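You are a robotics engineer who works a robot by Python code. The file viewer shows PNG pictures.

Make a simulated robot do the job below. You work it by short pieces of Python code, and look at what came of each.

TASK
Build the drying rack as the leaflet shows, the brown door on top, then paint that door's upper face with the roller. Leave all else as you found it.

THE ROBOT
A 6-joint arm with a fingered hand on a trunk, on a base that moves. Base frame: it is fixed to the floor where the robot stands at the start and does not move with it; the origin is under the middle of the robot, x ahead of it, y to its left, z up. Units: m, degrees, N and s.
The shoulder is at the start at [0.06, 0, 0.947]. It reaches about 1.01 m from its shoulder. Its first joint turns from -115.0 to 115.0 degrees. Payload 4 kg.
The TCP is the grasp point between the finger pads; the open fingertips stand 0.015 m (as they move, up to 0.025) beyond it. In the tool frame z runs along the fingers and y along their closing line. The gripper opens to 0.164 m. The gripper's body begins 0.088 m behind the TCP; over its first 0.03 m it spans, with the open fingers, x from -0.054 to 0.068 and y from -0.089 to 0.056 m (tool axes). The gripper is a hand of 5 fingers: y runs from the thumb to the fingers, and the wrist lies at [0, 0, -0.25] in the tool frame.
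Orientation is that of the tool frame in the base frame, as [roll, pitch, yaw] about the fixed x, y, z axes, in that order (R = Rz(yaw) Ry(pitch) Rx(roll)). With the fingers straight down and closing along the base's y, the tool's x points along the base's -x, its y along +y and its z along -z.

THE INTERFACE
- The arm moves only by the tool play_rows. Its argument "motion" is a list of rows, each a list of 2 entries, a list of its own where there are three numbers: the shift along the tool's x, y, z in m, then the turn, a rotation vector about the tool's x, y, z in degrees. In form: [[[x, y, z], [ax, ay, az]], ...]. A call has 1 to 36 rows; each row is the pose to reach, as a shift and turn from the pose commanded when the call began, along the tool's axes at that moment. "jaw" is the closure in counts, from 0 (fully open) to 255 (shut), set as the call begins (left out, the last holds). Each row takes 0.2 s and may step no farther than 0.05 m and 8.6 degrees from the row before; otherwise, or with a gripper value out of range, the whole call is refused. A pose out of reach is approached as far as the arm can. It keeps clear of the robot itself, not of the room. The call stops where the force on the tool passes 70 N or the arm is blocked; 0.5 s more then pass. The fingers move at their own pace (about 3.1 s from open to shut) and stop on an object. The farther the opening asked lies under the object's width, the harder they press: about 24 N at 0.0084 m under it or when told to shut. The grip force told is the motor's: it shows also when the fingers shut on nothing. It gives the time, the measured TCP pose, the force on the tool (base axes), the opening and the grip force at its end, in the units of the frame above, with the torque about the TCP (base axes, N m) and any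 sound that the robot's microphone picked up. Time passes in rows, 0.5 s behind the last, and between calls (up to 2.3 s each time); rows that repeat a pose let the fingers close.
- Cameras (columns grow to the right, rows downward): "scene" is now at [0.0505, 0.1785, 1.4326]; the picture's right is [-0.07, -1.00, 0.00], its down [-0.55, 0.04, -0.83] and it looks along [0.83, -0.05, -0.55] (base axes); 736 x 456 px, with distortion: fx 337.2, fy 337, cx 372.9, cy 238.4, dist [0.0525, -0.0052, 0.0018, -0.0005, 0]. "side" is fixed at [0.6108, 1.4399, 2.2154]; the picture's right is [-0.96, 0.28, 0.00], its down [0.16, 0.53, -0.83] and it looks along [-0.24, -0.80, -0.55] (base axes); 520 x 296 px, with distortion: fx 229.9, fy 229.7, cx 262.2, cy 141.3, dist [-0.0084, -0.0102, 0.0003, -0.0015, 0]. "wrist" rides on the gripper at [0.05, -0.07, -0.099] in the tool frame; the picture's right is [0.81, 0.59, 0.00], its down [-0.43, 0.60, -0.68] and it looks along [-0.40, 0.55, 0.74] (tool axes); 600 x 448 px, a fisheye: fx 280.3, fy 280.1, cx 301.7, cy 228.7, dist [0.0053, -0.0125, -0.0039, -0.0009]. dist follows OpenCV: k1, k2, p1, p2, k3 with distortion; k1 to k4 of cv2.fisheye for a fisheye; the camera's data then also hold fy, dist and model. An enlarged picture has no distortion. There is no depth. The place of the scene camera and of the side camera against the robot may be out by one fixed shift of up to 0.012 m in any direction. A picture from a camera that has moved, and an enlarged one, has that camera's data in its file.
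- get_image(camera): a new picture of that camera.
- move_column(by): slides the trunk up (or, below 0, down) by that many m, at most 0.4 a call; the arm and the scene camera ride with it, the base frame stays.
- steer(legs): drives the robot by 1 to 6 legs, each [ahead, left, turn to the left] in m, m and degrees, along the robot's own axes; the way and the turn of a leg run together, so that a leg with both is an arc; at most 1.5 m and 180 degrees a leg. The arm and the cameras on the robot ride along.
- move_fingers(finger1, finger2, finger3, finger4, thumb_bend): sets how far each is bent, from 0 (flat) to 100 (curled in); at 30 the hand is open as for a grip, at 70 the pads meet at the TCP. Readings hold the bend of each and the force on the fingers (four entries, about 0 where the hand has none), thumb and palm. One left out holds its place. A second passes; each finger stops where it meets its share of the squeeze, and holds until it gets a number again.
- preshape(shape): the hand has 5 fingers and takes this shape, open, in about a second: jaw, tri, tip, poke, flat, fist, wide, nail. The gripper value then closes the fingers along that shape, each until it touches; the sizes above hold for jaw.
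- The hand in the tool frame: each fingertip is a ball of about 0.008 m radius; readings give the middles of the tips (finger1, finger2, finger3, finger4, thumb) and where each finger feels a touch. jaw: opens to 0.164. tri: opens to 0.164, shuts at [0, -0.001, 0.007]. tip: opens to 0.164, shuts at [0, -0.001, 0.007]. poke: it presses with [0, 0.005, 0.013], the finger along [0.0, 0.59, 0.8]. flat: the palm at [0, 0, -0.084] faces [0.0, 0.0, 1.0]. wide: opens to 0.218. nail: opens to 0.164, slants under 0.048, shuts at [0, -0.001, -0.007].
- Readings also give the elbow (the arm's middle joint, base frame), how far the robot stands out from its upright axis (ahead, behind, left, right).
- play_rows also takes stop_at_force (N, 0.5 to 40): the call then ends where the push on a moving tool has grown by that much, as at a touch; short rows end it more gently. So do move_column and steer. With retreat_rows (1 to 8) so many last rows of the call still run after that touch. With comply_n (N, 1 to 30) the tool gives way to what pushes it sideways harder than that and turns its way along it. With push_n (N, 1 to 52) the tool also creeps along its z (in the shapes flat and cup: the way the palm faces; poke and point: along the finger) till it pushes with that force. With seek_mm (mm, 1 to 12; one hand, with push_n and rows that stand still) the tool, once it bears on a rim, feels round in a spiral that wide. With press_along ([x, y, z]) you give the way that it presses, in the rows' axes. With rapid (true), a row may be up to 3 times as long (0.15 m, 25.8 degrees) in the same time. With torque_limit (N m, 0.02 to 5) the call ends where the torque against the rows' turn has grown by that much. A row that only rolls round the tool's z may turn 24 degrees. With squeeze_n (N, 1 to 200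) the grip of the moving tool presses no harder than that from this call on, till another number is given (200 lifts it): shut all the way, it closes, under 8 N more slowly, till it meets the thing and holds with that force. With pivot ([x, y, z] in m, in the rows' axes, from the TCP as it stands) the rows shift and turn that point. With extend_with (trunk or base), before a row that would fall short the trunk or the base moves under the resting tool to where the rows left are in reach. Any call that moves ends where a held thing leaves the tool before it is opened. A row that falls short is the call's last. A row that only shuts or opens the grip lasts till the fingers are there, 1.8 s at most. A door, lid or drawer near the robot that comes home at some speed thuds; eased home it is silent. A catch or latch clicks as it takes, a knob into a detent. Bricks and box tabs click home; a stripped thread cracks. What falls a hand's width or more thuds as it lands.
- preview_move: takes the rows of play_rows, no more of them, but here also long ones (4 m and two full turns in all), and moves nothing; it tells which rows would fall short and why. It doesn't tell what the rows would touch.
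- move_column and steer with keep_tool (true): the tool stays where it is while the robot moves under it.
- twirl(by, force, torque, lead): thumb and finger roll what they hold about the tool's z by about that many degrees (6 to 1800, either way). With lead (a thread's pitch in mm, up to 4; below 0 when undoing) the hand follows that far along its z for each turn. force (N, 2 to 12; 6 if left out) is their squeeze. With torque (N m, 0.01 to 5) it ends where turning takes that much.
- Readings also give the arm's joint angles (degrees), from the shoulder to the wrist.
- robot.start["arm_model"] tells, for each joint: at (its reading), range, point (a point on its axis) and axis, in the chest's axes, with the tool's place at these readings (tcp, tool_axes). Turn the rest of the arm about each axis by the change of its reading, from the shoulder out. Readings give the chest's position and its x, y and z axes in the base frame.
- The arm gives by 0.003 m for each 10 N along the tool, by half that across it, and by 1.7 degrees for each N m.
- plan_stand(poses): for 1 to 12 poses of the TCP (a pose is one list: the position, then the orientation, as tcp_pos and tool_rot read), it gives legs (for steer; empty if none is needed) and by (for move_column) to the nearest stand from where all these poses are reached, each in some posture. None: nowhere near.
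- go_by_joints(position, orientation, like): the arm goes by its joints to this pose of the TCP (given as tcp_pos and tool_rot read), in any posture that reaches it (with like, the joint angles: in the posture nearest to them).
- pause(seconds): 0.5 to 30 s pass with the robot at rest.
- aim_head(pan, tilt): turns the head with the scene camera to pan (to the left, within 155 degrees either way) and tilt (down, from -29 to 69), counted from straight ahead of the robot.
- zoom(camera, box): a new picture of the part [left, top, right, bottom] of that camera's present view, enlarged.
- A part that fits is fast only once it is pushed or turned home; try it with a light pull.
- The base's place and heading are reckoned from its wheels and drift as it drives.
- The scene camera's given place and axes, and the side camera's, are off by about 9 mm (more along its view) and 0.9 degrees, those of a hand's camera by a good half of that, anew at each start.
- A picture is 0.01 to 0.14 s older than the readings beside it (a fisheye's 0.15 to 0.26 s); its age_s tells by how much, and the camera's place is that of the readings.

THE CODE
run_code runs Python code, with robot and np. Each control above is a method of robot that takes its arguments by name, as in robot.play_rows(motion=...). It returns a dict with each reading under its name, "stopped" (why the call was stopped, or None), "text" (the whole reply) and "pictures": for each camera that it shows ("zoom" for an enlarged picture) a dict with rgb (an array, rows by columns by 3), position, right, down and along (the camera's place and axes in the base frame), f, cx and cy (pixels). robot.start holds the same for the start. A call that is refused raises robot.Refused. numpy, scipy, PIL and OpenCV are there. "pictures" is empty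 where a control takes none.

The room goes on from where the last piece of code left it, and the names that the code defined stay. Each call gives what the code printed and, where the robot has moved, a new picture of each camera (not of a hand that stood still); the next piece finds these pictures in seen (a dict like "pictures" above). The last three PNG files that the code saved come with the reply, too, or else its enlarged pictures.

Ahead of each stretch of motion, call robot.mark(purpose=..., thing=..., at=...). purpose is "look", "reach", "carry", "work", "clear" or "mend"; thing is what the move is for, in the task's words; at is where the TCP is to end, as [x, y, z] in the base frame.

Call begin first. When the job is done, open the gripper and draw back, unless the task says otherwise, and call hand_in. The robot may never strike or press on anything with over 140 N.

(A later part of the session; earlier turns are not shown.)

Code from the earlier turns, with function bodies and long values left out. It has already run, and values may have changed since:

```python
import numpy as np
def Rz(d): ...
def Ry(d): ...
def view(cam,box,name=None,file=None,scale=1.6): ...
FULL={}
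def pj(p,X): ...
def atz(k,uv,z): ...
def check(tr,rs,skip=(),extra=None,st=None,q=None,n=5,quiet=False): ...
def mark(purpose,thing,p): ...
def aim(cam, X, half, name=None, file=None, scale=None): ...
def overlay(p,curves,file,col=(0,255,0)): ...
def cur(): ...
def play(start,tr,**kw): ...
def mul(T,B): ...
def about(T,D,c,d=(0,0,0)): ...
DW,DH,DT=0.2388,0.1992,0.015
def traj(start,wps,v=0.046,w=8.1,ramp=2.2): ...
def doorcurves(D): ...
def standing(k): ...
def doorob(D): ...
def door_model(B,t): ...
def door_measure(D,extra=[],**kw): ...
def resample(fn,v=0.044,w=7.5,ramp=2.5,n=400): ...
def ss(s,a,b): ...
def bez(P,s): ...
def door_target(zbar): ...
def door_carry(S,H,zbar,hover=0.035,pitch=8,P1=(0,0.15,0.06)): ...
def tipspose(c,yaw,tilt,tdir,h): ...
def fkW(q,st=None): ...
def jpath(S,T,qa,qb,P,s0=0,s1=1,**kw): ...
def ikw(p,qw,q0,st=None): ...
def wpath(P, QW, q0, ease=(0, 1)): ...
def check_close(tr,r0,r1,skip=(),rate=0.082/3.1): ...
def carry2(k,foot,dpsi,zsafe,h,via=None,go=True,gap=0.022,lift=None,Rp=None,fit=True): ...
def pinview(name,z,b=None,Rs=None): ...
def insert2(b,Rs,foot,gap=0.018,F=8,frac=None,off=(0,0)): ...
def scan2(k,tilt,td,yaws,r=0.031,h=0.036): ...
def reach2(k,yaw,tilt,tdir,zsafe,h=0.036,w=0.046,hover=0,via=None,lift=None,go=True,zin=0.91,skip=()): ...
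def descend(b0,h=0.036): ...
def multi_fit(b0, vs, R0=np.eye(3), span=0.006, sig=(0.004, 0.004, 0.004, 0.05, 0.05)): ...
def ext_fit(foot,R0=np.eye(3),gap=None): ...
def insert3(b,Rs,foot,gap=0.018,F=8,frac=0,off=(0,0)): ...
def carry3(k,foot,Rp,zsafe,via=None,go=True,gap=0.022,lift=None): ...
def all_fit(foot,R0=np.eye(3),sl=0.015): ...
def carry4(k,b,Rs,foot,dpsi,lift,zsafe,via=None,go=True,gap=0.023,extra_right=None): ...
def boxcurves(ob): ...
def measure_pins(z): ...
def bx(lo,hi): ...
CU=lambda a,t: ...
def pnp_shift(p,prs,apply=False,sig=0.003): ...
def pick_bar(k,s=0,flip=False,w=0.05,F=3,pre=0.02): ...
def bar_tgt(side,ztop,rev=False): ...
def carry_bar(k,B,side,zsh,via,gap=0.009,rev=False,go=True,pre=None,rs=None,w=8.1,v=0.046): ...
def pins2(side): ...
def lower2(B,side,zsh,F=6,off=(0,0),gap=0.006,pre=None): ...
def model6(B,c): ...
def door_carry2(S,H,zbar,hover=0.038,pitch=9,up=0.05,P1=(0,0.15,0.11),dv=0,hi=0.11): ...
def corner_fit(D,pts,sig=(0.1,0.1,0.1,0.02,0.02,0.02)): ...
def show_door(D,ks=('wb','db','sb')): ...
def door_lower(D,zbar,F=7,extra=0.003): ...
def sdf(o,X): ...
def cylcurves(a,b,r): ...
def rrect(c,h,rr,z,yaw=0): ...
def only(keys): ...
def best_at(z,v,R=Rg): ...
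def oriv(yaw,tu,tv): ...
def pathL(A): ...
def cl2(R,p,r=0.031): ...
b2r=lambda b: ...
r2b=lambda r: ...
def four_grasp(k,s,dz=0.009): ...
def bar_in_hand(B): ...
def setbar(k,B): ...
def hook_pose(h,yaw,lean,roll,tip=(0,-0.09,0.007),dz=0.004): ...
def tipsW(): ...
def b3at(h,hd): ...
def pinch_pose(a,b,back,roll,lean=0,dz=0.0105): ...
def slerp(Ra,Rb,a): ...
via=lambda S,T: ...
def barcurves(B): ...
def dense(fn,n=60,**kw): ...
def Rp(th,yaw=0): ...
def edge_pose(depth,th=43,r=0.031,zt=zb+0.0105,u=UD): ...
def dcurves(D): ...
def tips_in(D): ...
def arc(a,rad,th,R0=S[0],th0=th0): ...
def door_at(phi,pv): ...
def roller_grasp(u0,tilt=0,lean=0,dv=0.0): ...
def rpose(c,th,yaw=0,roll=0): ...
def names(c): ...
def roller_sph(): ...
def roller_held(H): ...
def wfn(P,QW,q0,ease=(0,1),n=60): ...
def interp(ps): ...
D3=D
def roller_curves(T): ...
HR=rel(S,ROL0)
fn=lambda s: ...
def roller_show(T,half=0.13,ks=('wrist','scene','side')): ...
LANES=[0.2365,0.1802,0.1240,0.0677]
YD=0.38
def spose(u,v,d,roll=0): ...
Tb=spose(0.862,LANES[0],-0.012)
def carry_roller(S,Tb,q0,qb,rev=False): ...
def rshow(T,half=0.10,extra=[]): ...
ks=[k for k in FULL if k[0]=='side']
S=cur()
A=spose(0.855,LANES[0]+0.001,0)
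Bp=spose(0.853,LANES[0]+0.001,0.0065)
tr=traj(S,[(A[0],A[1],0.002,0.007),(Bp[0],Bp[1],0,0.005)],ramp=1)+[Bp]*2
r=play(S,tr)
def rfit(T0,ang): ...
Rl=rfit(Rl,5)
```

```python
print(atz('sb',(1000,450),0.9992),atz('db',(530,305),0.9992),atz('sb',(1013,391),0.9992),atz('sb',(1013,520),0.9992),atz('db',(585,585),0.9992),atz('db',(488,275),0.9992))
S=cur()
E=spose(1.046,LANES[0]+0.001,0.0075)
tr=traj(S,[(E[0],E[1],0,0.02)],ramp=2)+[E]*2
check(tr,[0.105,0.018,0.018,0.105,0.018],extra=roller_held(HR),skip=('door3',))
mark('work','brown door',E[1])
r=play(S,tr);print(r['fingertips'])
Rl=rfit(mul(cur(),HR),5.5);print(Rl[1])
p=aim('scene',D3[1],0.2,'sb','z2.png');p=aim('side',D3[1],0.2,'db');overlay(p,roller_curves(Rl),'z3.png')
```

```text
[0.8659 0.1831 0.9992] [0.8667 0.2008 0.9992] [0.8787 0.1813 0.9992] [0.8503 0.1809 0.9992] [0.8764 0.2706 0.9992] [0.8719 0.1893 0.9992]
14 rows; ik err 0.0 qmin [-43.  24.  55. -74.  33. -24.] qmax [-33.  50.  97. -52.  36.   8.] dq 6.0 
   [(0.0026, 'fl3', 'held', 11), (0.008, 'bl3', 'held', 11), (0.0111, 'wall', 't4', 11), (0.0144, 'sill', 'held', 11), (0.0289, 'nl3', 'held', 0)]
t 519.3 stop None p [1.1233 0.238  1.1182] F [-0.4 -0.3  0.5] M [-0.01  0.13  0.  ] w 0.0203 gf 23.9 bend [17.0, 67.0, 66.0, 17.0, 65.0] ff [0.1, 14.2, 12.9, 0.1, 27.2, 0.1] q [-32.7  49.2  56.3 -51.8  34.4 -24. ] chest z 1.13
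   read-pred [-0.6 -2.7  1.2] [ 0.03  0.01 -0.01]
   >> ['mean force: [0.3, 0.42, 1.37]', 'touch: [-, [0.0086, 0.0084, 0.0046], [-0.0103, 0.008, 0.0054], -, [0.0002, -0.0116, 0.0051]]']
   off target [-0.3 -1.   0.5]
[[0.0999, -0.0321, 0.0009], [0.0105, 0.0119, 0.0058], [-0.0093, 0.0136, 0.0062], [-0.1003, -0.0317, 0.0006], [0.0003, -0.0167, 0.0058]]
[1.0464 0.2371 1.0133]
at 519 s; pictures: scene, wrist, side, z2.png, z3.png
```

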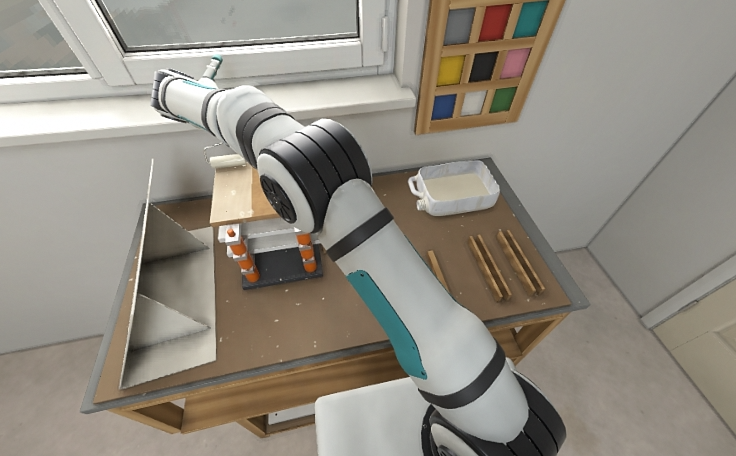

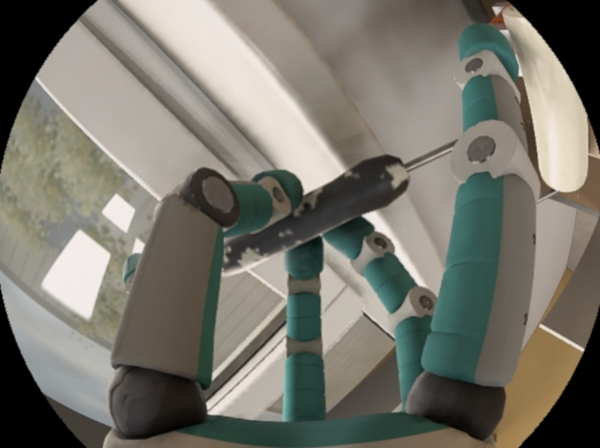

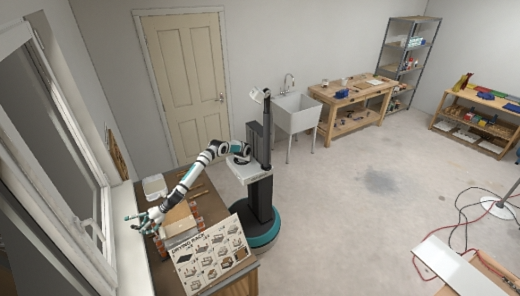

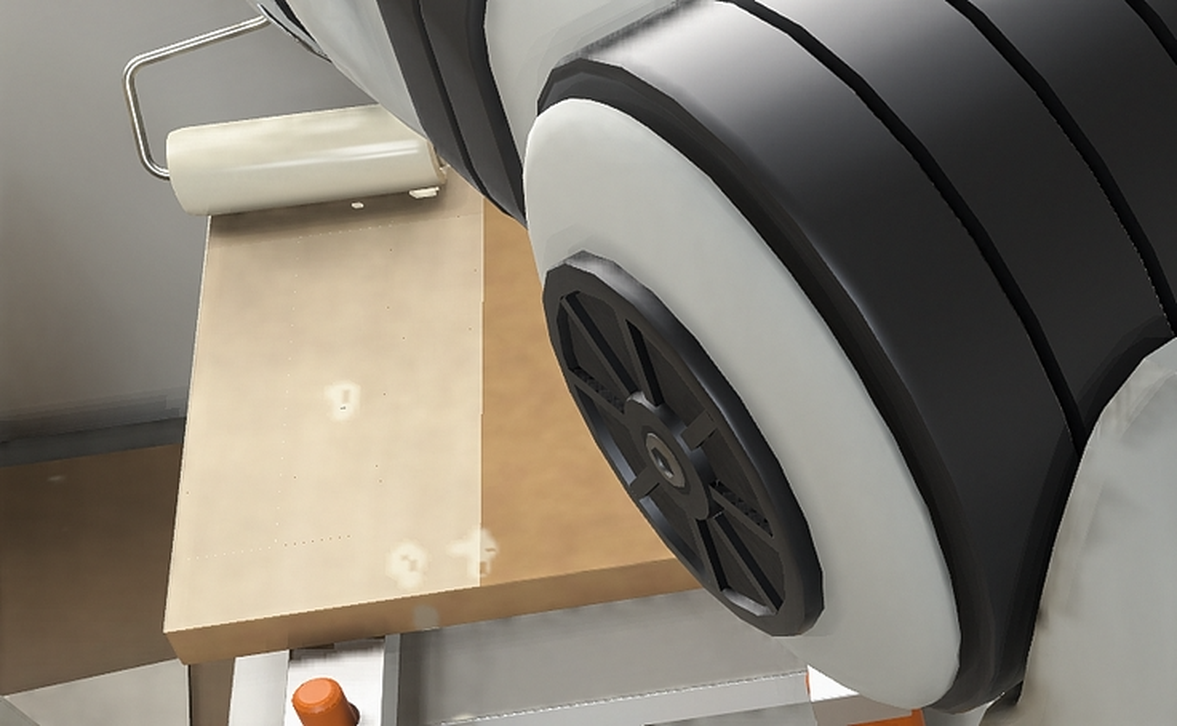

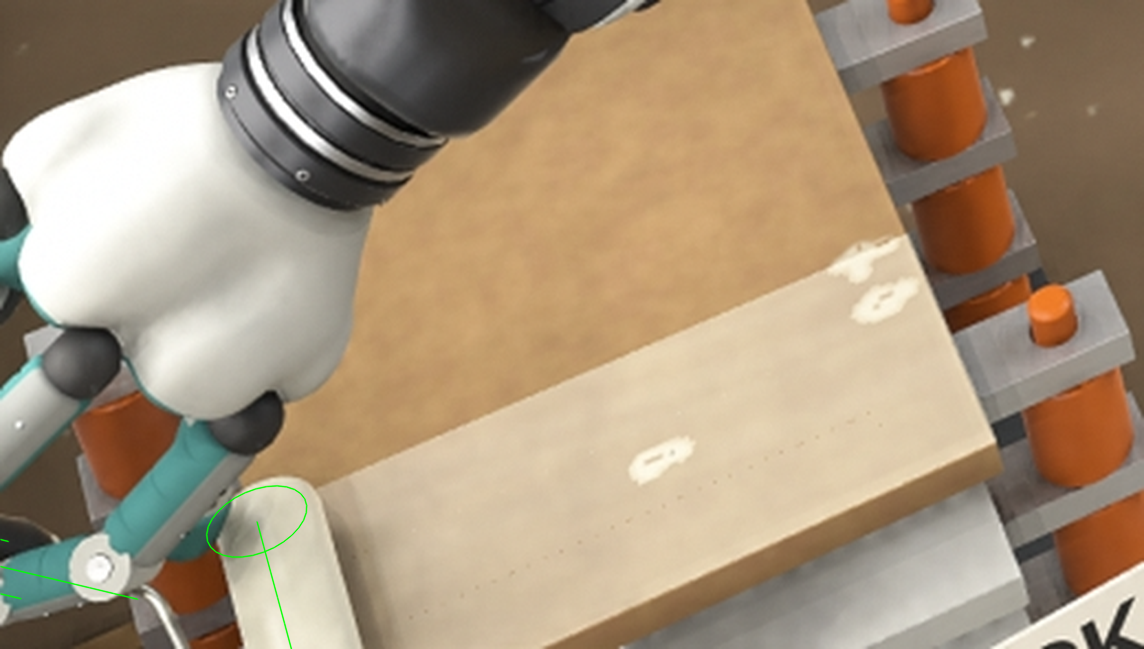

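```python
import cv2
from PIL import Image
def rectify(p,res=0.0006,m=0.006):
    us=np.arange(DH/2+m,-DH/2-m,-res);vs_=np.arange(-DW/2-m,DW/2+m,res)
    X=np.array([[x_,y_,DT/2] for y_ in us for x_ in vs_])@D3[0].T+D3[1]
    uv=np.asarray(pj(p,X),float)/p['scale']
    if p['scale']!=1: uv=(np.asarray(pj(p,X),float)+0.5)/p['scale']-0.5
    return cv2.remap(np.ascontiguousarray(p['rgb']),uv[:,0].reshape(len(us),-1).astype('f4'),uv[:,1].reshape(len(us),-1).astype('f4'),cv2.INTER_LINEAR)
def cells(im,res=0.0006,m=0.006):
    o=np.zeros((7,8,3))
    for i in range(7):
        for j in range(8):
            y0=(m+DH/7*(i+0.5))/res;x0=(m+DW/8*(j+0.5))/res;o[i,j]=np.median(im[int(y0-16):int(y0+16),int(x0-16):int(x0+16)].reshape(-1,3),0)
    return o
COAT=[]
def coat(show=True):
    a_=rectify(aim('scene',D3[1],0.24,'sb'));b_=rectify(aim('side',D3[1],0.27,'db'))
    Image.fromarray(np.hstack([a_,b_])).resize((2*a_.shape[1]*3//2,a_.shape[0]*3//2)).save('coat.png');ca,cb=cells(a_),cells(b_);COAT.append((ca,cb))
    if show:
        with np.printoptions(linewidth=200,precision=2,suppress=True): print('B/R scene | side (far row first, left column first)');print(np.hstack([ca[...,2]/ca[...,0],np.zeros((7,1)),cb[...,2]/cb[...,0]]))
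    return ca,cb
ca,cb=coat();print(ca[:,0],cb[:,0],cb[5,5])
```

```text
B/R scene | side (far row first, left column first)
[[0.7  0.7  0.74 0.94 0.96 0.97 1.04 1.04 0.   0.85 0.88 0.86 0.55 0.86 0.94 0.91 0.94]
 [0.78 0.77 0.77 0.61 0.95 0.98 1.02 1.   0.   0.77 0.77 0.78 0.55 0.56 0.84 0.91 1.01]
 [0.78 0.78 0.79 0.56 1.   0.97 0.94 1.   0.   0.76 0.77 0.77 0.55 0.56 0.55 0.56 0.97]
 [0.81 0.8  0.79 0.56 0.89 0.96 1.01 0.97 0.   0.77 0.77 0.77 0.55 0.56 0.56 0.56 0.85]
 [0.81 0.81 0.8  0.56 0.92 0.9  0.97 0.97 0.   0.77 0.77 0.77 0.56 0.57 0.56 0.56 0.62]
 [0.81 0.81 0.8  0.56 0.9  0.9  0.95 0.94 0.   0.77 0.77 0.77 0.56 0.56 0.56 0.56 0.56]
 [0.81 0.82 0.81 0.56 0.57 0.91 0.95 0.94 0.   0.77 0.78 0.82 0.56 0.56 0.57 0.56 0.56]]
[[ 96.5  85.   68. ]
 [197.  180.  153. ]
 [214.  195.  167. ]
 [226.  210.  182. ]
 [231.  216.  187. ]
 [228.  212.  184. ]
 [229.  214.  186. ]] [[186.  179.  158. ]
 [199.  181.  153. ]
 [212.  192.  162. ]
 [224.  204.  172. ]
 [224.  204.5 173. ]
 [225.  206.  174. ]
 [222.  203.  172. ]] [201. 161. 113.]
at 519 s; pictures: coat.png
```

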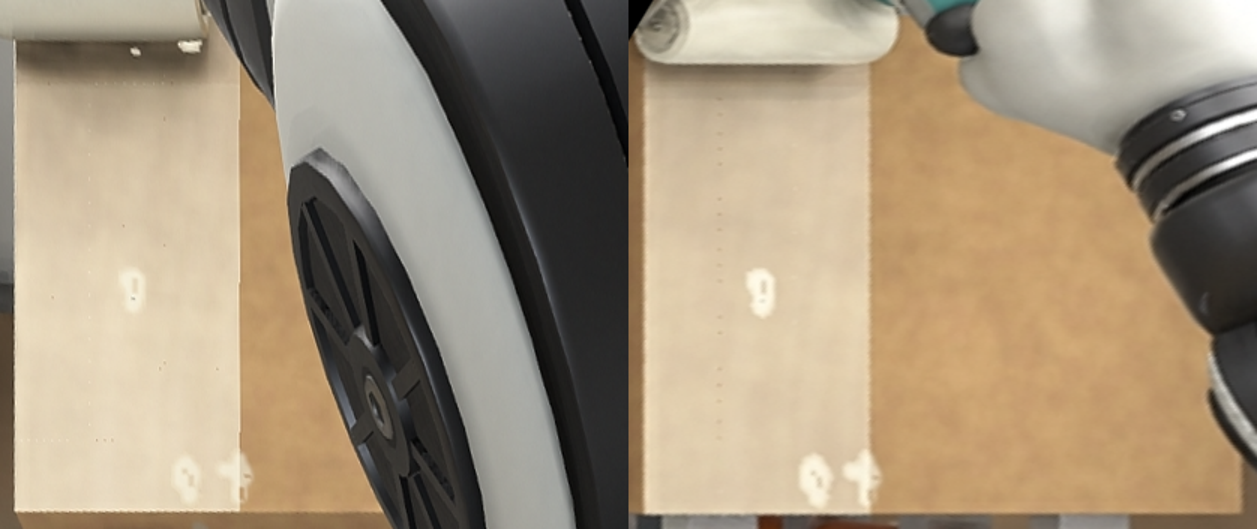

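```python
S=cur()
E1=spose(1.049,LANES[0]+0.001,0.0075);E=spose(0.852,LANES[0]+0.001,0.008)
tr=[E1]+traj(E1,[(E[0],E[1],0,0.02)],ramp=2)+[E]*2
mark('work','brown door',E[1])
r=play(S,tr);print(r['fingertips'])
ca,cb=coat()
```

```text
t 522.6 stop None p [0.9301 0.2383 1.1175] F [ 0.6 -0.1  0.3] M [-0.04  0.07  0.04] w 0.0204 gf 24.2 bend [17.0, 67.0, 67.0, 17.0, 65.0] ff [0.0, 12.5, 14.0, 0.0, 27.1, 0.0] q [-43.9  23.7  97.8 -74.3  36.5   8.7] chest z 1.1299
   read-pred [-0.6  1.4  1. ] [-0.09 -0.19  0.02]
   >> ['mean force: [-0.03, -0.79, 0.35]', 'touch: [-, [0.0089, 0.0079, 0.0057], [-0.0099, 0.0093, 0.0047], -, [0.0001, -0.0118, 0.0046]]']
   off target [-0.2  0.6  0.3]
[[0.0999, -0.0321, 0.0009], [0.0105, 0.0119, 0.0058], [-0.0093, 0.0136, 0.0062], [-0.1003, -0.0317, 0.0006], [0.0003, -0.0167, 0.0058]]
B/R scene | side (far row first, left column first)
[[0.97 0.99 0.88 0.9  0.93 0.93 0.92 0.91 0.   0.94 0.92 0.9  0.55 0.56 0.55 0.55 0.55]
 [1.04 0.98 0.87 0.88 0.93 0.93 0.94 0.9  0.   0.95 0.91 0.91 0.56 0.56 0.56 0.55 0.55]
 [0.98 0.95 0.87 0.86 0.96 0.85 0.81 0.98 0.   0.95 0.93 0.93 0.56 0.56 0.56 0.58 0.55]
 [0.95 0.95 0.94 0.87 0.92 0.87 0.85 0.85 0.   0.92 0.92 0.92 0.56 0.62 0.93 0.57 0.56]
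 [0.95 0.96 0.95 0.56 0.87 0.87 0.88 0.88 0.   0.88 0.91 0.89 1.46 1.   1.55 0.57 0.56]
 [0.96 0.91 0.89 0.57 0.57 0.89 0.88 0.86 0.   0.87 0.86 0.87 1.56 0.7  0.85 1.45 0.93]
 [0.91 0.9  0.88 0.56 0.57 0.57 0.91 0.89 0.   0.85 0.92 0.84 1.64 0.57 0.96 0.58 1.59]]
at 523 s; pictures: scene, wrist, side, coat.png
```

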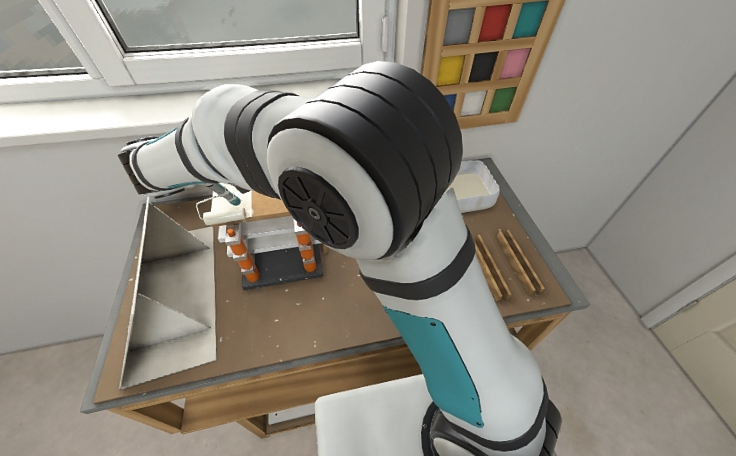

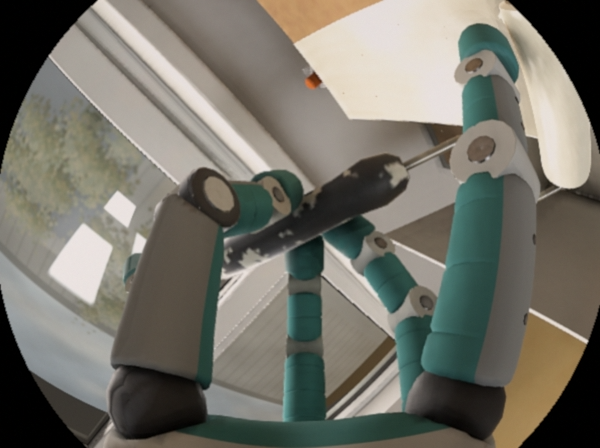

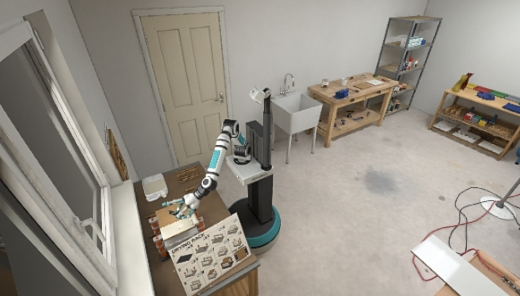

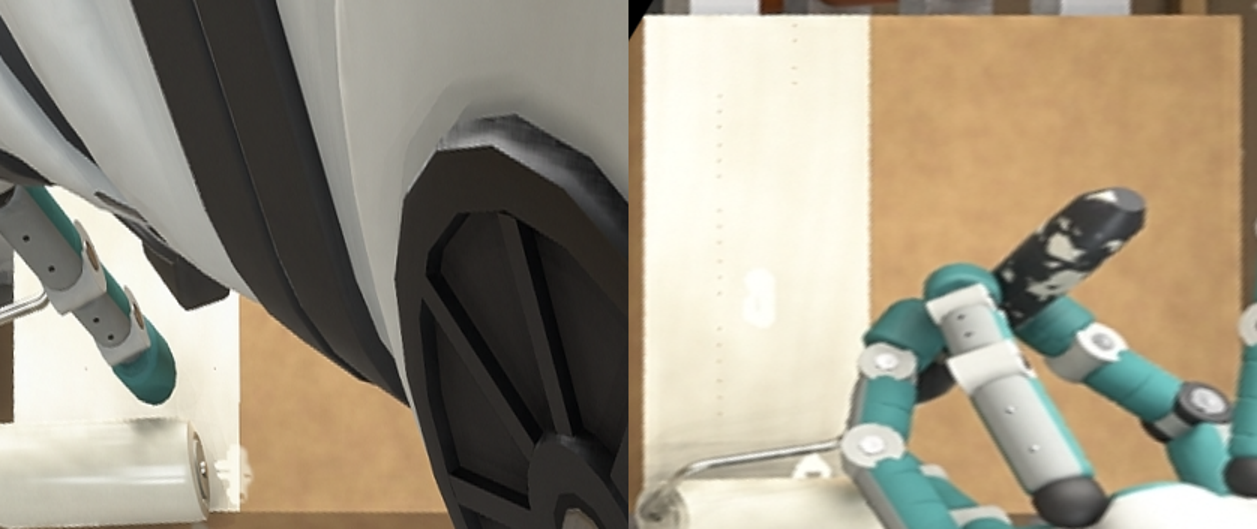

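```python
RS_=[0.105,0.018,0.018,0.105,0.018]
def hop_out(v0,v1,d=0.0085,u0=0.853,u1=1.047):
    S=cur();A=spose(u0+0.006,v0-0.003*np.sign(v0-v1),-0.009);Bq=spose(u0+0.004,v1,-0.007);C=spose(u0,v1,0.001);Dn=spose(u0,v1,d);E=spose(u1,v1,d)
    tr=traj(S,[(A[0],A[1],0.004,0.012),(Bq[0],Bq[1],0.004,0.028),(C[0],C[1],0.002,0.007),(Dn[0],Dn[1],0.002,0.008),(E[0],E[1],0,0.02)],ramp=1.6)+[E]*2
    return S,tr
S,tr=hop_out(LANES[0],0.157)
print(len(tr));print(np.round([mul(T,HR)[1] for T in tr[:13]],4).tolist())
check(tr,RS_,extra=roller_held(HR),skip=('door3',))
```

```text
24
[[0.8626, 0.2365, 1.0085], [0.8602, 0.2342, 1.0173], [0.8589, 0.2267, 1.0217], [0.8583, 0.2047, 1.0213], [0.8576, 0.1778, 1.0206], [0.8571, 0.1596, 1.0201], [0.8563, 0.1564, 1.0178], [0.8549, 0.1564, 1.0132], [0.8572, 0.1564, 1.0101], [0.8626, 0.1564, 1.0063], [0.8686, 0.1564, 1.0045], [0.8832, 0.1565, 1.0045], [0.9024, 0.1566, 1.0045]]
24 rows; ik err 0.0 qmin [-44.  15.  69. -81.  26. -22.] qmax [-27.  42. 110. -55.  37.  12.] dq 5.0 
   [(0.0087, 'wall', 't4', 21), (0.011, 'bl3', 'held', 0), (0.0118, 'sill', 'held', 21), (0.0199, 'fl3', 'held', 21), (0.0231, 'br3', 'held', 17)]
at 523 s; pictures: none, as the robot has not moved
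```

```python
mark('work','brown door',tr[-1][1])
r=play(S,tr);print(r['fingertips'])
ca,cb=coat()
Rl=rfit(mul(cur(),HR),6.5);print(Rl[1]);p=aim('side',Rl[1],0.12,'db');overlay(p,roller_curves(Rl)+dcurves(D3),'z3.png')
```

```text
t 527.8 stop None p [1.1259 0.1588 1.117 ] F [ 0.7 -0.1  0.5] M [-0.04  0.1   0.02] w 0.0205 gf 24.4 bend [17.0, 67.0, 67.0, 17.0, 65.0] ff [0.1, 12.4, 13.8, 0.0, 26.5, 0.0] q [-26.8  41.9  68.8 -54.9  26.9 -22.6] chest z 1.1291
   read-pred [-0.7  0.7  0.8] [-0.09  0.11 -0.08]
   >> ['mean force: [0.08, -0.26, 0.69]', 'touch: [-, [0.0089, 0.0087, 0.0047], [-0.0102, 0.0076, 0.0046], -, [-0.0005, -0.0123, 0.0041]]']
   off target [-0.2  0.2  0.4]
[[0.0999, -0.0321, 0.0009], [0.009, 0.0123, 0.0049], [-0.0098, 0.0129, 0.0047], [-0.1003, -0.0317, 0.0006], [0.0003, -0.0167, 0.0058]]
B/R scene | side (far row first, left column first)
[[0.86 0.85 0.84 0.71 0.71 0.53 0.54 0.9  0.   0.88 0.86 0.82 0.88 0.88 0.86 0.54 0.88]
 [0.87 0.86 0.86 0.77 0.77 0.55 0.55 0.89 0.   0.87 0.87 0.86 0.76 0.76 0.54 0.54 0.55]
 [0.88 0.88 0.88 0.78 0.78 0.55 0.55 0.89 0.   0.88 0.87 0.88 0.76 0.76 0.55 0.55 0.55]
 [0.9  0.92 0.96 0.79 0.78 0.55 0.55 0.91 0.   0.9  0.89 0.89 0.76 0.76 0.55 0.55 0.55]
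 [0.94 0.92 0.94 0.8  0.8  0.56 0.56 0.85 0.   0.9  0.89 0.88 0.77 0.76 0.55 0.55 0.56]
 [0.98 0.94 0.91 0.8  0.79 0.56 0.56 0.56 0.   0.89 0.89 0.88 0.76 0.76 0.55 0.55 0.56]
 [0.96 0.95 0.92 0.79 0.79 0.56 0.56 0.56 0.   0.89 0.89 0.92 0.76 0.77 0.56 0.56 0.55]]
[1.0471 0.1578 1.0136]
at 528 s; pictures: scene, wrist, side, coat.png, z3.png
```

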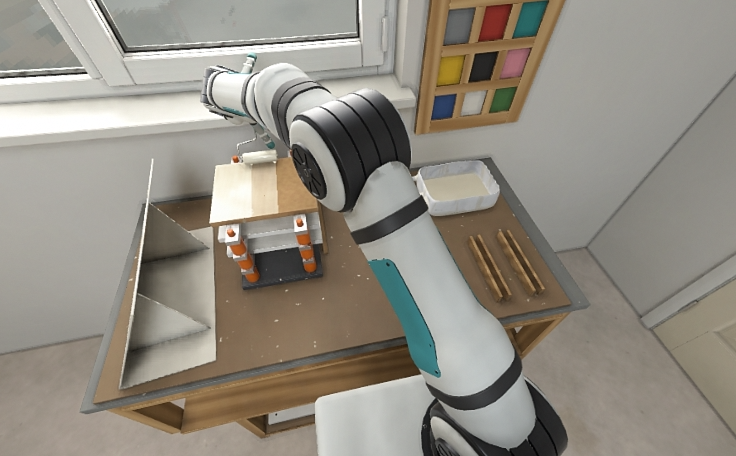

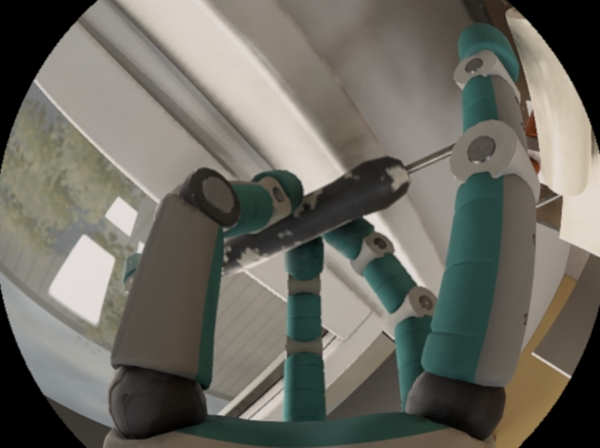

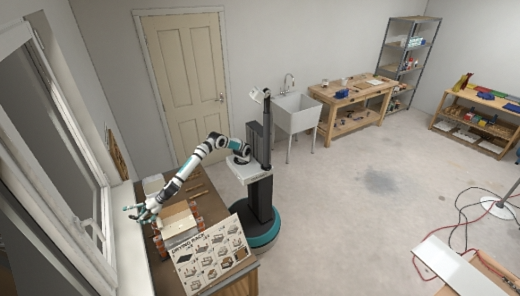

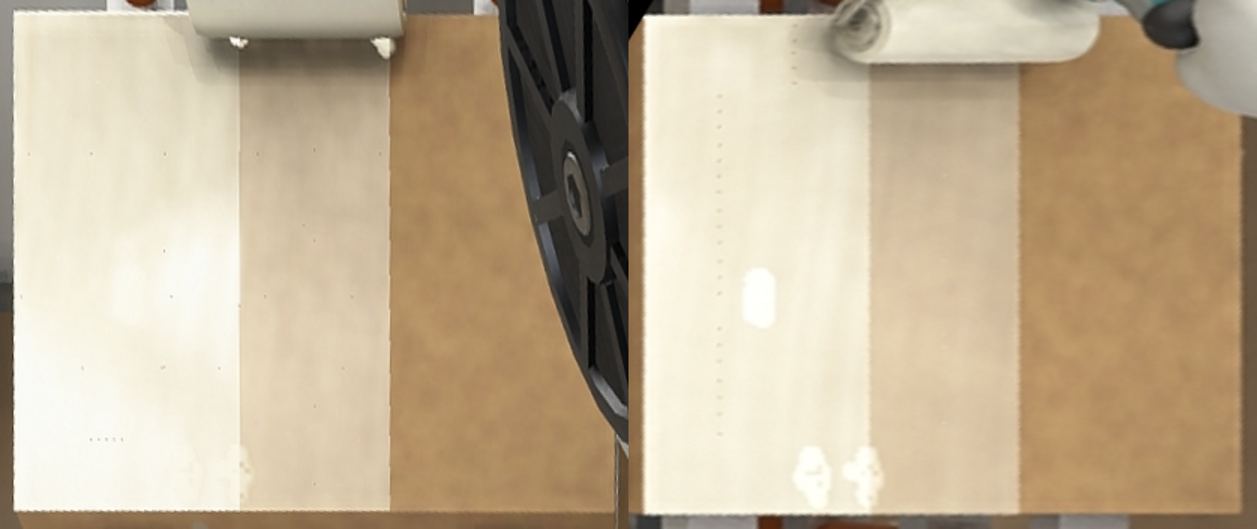

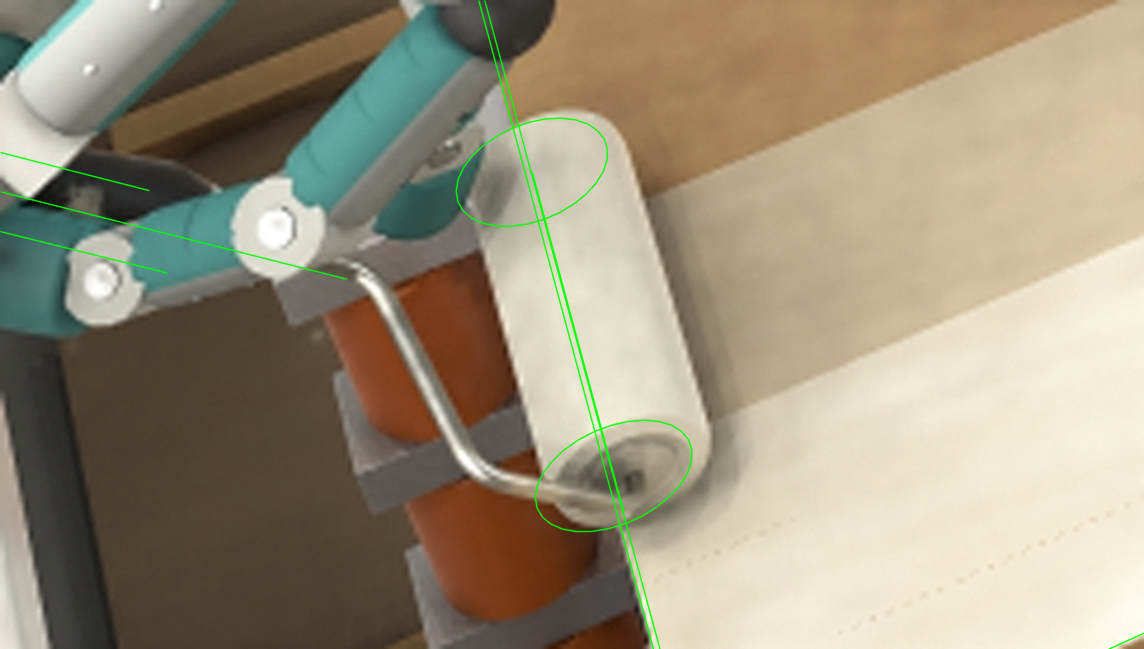

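```python
def back(v,d=0.0085,u0=1.050,u1=0.852):
    S=cur();E1=spose(u0,v,d);E=spose(u1,v,d)
    return S,[E1]+traj(E1,[(E[0],E[1],0,0.02)],ramp=2)+[E]*2
S,tr=back(0.157)
mark('work','brown door',tr[-1][1])
r=play(S,tr);print(r['fingertips'])
ca,cb=coat()
```

```text
t 531.3 stop None p [0.9307 0.1576 1.116 ] F [-0.6  0.2 -0.4] M [-0.07  0.11  0.03] w 0.0205 gf 24.0 bend [17.0, 67.0, 67.0, 17.0, 65.0] ff [0.1, 12.3, 13.6, 0.1, 26.4, 0.0] q [-37.1  16.5 108.7 -81.3  30.1  12.7] chest z 1.1304
   read-pred [-1.   0.4 -1.2] [-0.14  0.11 -0.06]
   >> ['mean force: [-0.25, -0.43, 1.06]', 'touch: [-, [0.0095, 0.0076, 0.0049], [-0.01, 0.0081, 0.0046], -, [0.0005, -0.0122, 0.0049]]']
   off target [-0.3  0.4 -0.7]
[[0.0999, -0.0321, 0.0009], [0.009, 0.0123, 0.0049], [-0.0098, 0.0129, 0.0047], [-0.1003, -0.0317, 0.0006], [0.0003, -0.0167, 0.0058]]
B/R scene | side (far row first, left column first)
[[0.95 0.95 0.95 0.89 0.94 0.99 0.95 0.85 0.   0.94 0.92 0.89 0.88 0.87 0.55 0.55 0.54]
 [0.95 0.94 0.94 0.93 0.88 0.96 0.92 0.85 0.   0.95 0.91 0.91 0.89 0.88 0.55 0.54 0.55]
 [0.88 1.64 0.91 0.92 0.92 0.8  0.83 0.92 0.   0.95 0.93 0.92 0.9  0.88 0.55 0.55 0.55]
 [0.92 0.9  0.94 0.93 0.92 0.88 0.55 0.58 0.   0.93 0.93 0.92 0.9  0.87 0.55 0.56 0.58]
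 [0.91 0.9  0.91 0.91 0.96 0.56 0.56 0.55 0.   0.91 0.92 0.89 0.87 0.86 0.56 1.43 0.99]
 [0.94 0.9  0.88 0.88 0.87 0.55 0.56 0.55 0.   0.9  0.9  0.87 0.85 0.84 0.57 1.42 0.68]
 [0.92 0.91 0.89 0.91 0.91 0.55 0.56 0.55 0.   0.89 0.88 0.9  0.84 0.85 0.75 1.62 0.56]]
at 531 s; pictures: scene, wrist, side, coat.png
```

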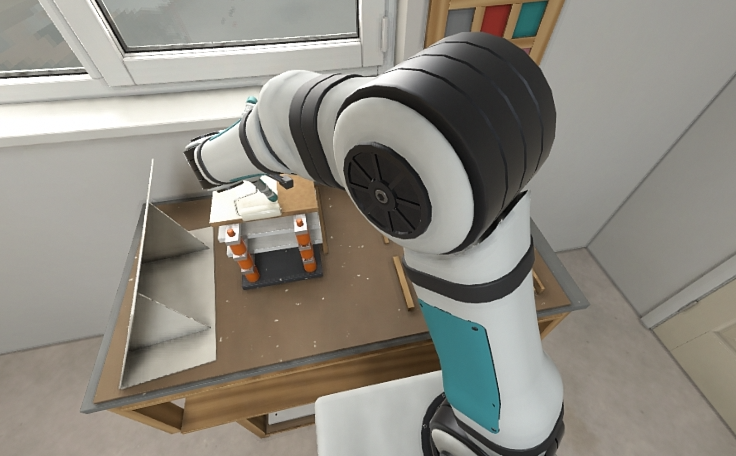

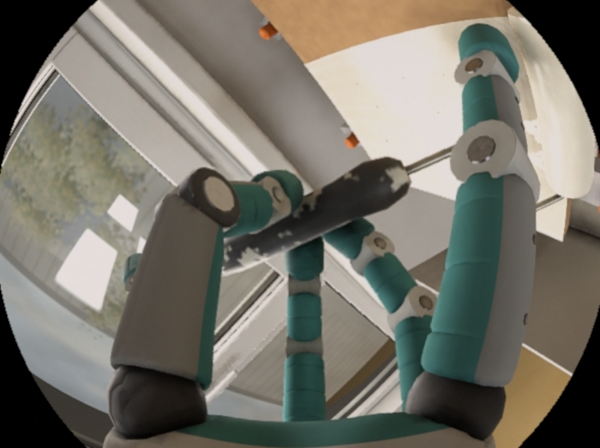

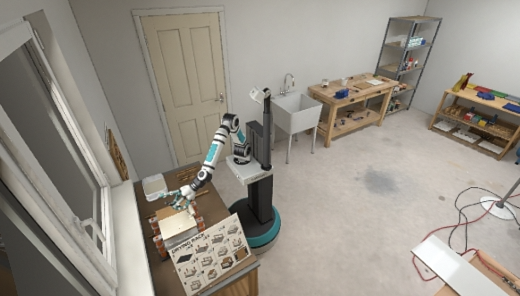

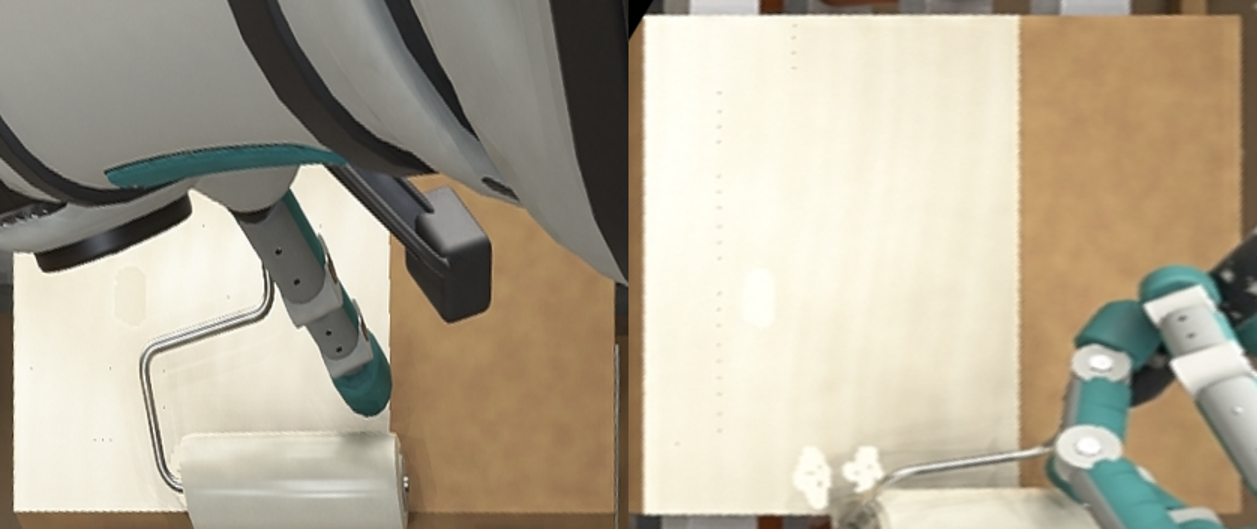

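```python
S,tr=hop_out(0.157,0.0745,u0=0.855,u1=1.048)
e,bb,_=check(tr,RS_,extra=roller_held(HR),skip=('door3',))
mark('work','brown door',tr[-1][1])
r=play(S,tr);print(r['fingertips'])
ca,cb=coat()
Rl=rfit(mul(cur(),HR),6.8);print(Rl[1]);p=aim('side',Rl[1],0.12,'db');overlay(p,roller_curves(Rl)+dcurves(D3),'z3.png')
```

```text
24 rows; ik err 0.0 qmin [-37.   9.  77. -90.  19. -24.] qmax [-20.  37. 118. -56.  30.  16.] dq 5.0 
   [(0.0008, 'fr3', 'held', 21), (0.0067, 'br3', 'held', 11), (0.0077, 'wall', 't4', 21), (0.011, 'sill', 'held', 21), (0.019, 'bl3', 'held', 0)]
t 536.3 stop None p [1.1272 0.0755 1.1166] F [ 0.1 -0.1 -0.5] M [-0.01  0.05  0.  ] w 0.0203 gf 23.6 bend [17.0, 67.0, 66.0, 17.0, 65.0] ff [0.0, 13.3, 12.5, 0.0, 25.9, 0.1] q [-19.8  36.6  77.9 -56.3  19.5 -23.9] chest z 1.1312
   read-pred [ 0.2 -1.   0.3] [-0.09  0.21 -0.08]
   >> ['mean force: [-0.04, -0.05, -0.01]', 'touch: [-, [0.0093, 0.0085, 0.0044], [-0.0098, 0.0081, 0.0053], -, [-0.0001, -0.0114, 0.005]]']
   off target [ 0.1 -0.6 -0. ]
[[0.0999, -0.0321, 0.0009], [0.0095, 0.0122, 0.0066], [-0.0099, 0.0135, 0.0059], [-0.1003, -0.0317, 0.0006], [0.0008, -0.0166, 0.0052]]
B/R scene | side (far row first, left column first)
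[[0.84 0.84 0.84 0.83 0.83 0.75 0.72 0.73 0.   0.94 0.91 0.89 0.87 0.84 0.75 0.88 0.88]
 [0.85 0.85 0.85 0.84 0.84 0.78 0.75 0.76 0.   0.95 0.91 0.9  0.87 0.87 0.76 0.75 0.74]
 [0.85 0.86 0.86 0.87 0.88 0.78 0.77 0.77 0.   0.95 0.93 0.9  0.89 0.86 0.75 0.76 0.75]
 [0.86 0.88 0.91 0.91 0.9  0.79 0.78 0.78 0.   0.94 0.94 0.91 0.89 0.87 0.76 0.76 0.76]
 [0.88 0.88 0.9  0.89 0.89 0.79 0.78 0.78 0.   0.91 0.92 0.9  0.88 0.87 0.76 0.76 0.76]
 [0.91 0.89 0.87 0.88 0.88 0.79 0.78 0.78 0.   0.9  0.9  0.9  0.88 0.87 0.76 0.76 0.76]
 [0.9  0.91 0.88 0.87 0.88 0.76 0.75 0.77 0.   0.9  0.9  0.92 0.88 0.87 0.74 0.74 0.76]]
[1.0478 0.0745 1.0137]
at 536 s; pictures: scene, wrist, side, coat.png, z3.png
```

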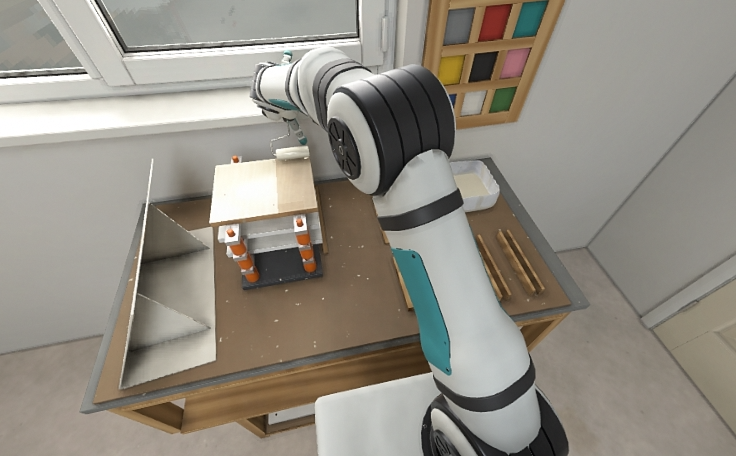

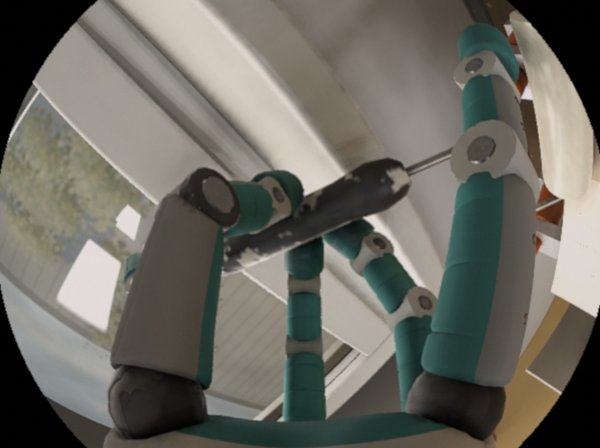

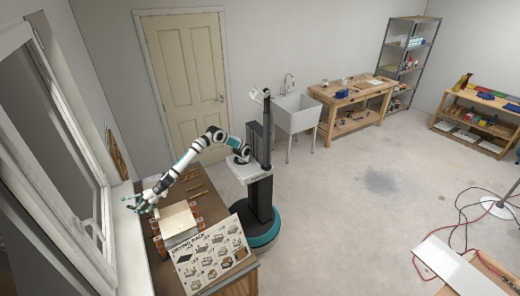

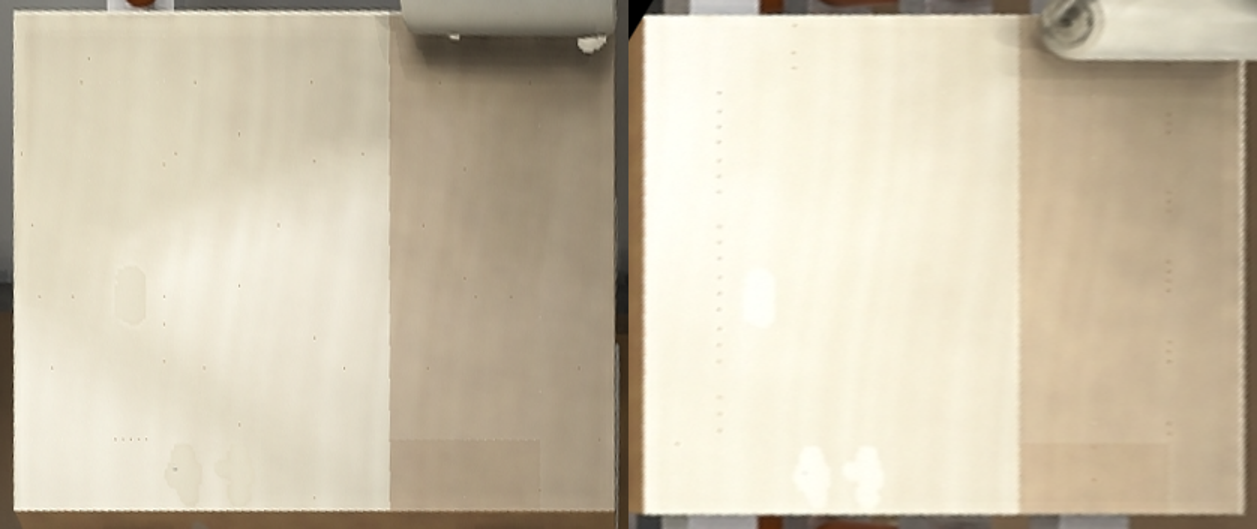

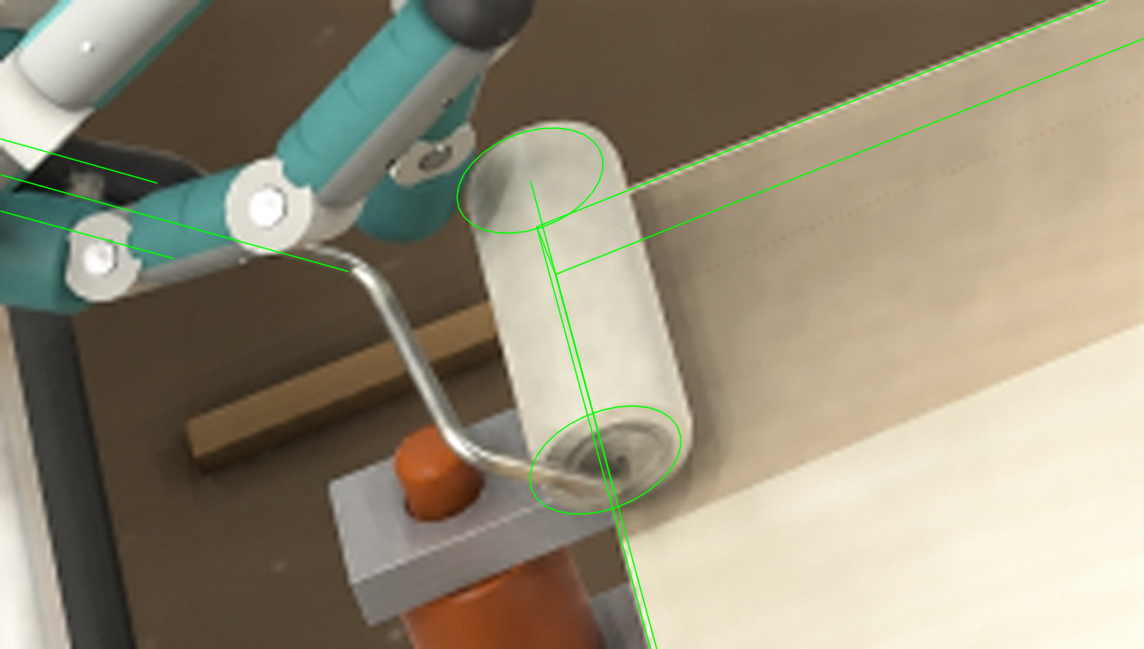

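```python
S,tr=back(0.0745,d=0.0095,u0=1.0495,u1=0.8525)
mark('work','brown door',tr[-1][1])
r=play(S,tr);print(r['fingertips'])
ca,cb=coat()
Rl=rfit(mul(cur(),HR),7.5);print(Rl[1]);p=aim('side',Rl[1],0.12,'db');overlay(p,roller_curves(Rl)+dcurves(D3),'z3.png')
```

```text
t 539.4 stop None p [0.9337 0.0745 1.1154] F [ 0.6 -0.5  0.9] M [-0.04  0.08 -0.02] w 0.0205 gf 23.7 bend [17.0, 67.0, 67.0, 17.0, 65.0] ff [0.1, 13.3, 13.2, 0.1, 26.4, 0.0] q [-28.2  10.7 116.5 -89.5  22.8  16.1] chest z 1.1308
   read-pred [ 1.5 -0.4 -0.5] [-0.14  0.01 -0.16]
   >> ['mean force: [-0.07, 0.11, 0.66]', 'touch: [-, [0.0091, 0.0072, 0.0052], [-0.0098, 0.0081, 0.0039], -, [-0.0005, -0.0124, 0.0046]]']
   off target [ 0.7 -0.2 -0.3]
[[0.0999, -0.0321, 0.0009], [0.0086, 0.0122, 0.0048], [-0.0098, 0.0133, 0.0057], [-0.1003, -0.0317, 0.0006], [0.0008, -0.0166, 0.0052]]
B/R scene | side (far row first, left column first)
[[0.84 0.84 0.84 0.82 0.94 0.94 0.93 0.93 0.   0.9  0.89 0.87 0.86 0.85 0.85 0.83 0.84]
 [0.85 0.85 0.85 0.84 0.95 0.93 0.92 0.9  0.   0.9  0.88 0.88 0.87 0.86 0.86 0.84 0.84]
 [0.86 0.86 0.86 0.88 0.74 0.92 1.09 0.88 0.   0.9  0.89 0.89 0.88 0.86 0.86 0.85 0.84]
 [0.86 0.88 0.91 0.91 0.9  0.9  0.89 0.97 0.   0.89 0.89 0.89 0.87 0.86 0.86 0.85 0.85]
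 [0.88 0.88 0.9  0.9  0.89 0.89 0.88 0.94 0.   0.88 0.89 0.88 0.87 0.86 0.85 0.85 0.85]
 [0.91 0.89 0.88 0.88 0.88 0.88 0.85 0.88 0.   0.88 0.88 0.87 0.86 0.85 0.85 0.85 0.85]
 [0.9  0.9  0.87 0.87 0.87 0.92 0.92 0.91 0.   0.87 0.87 0.88 0.85 0.85 0.84 0.9  0.84]]
[0.8532 0.0736 1.0134]
at 540 s; pictures: scene, wrist, side, coat.png, z3.png
```

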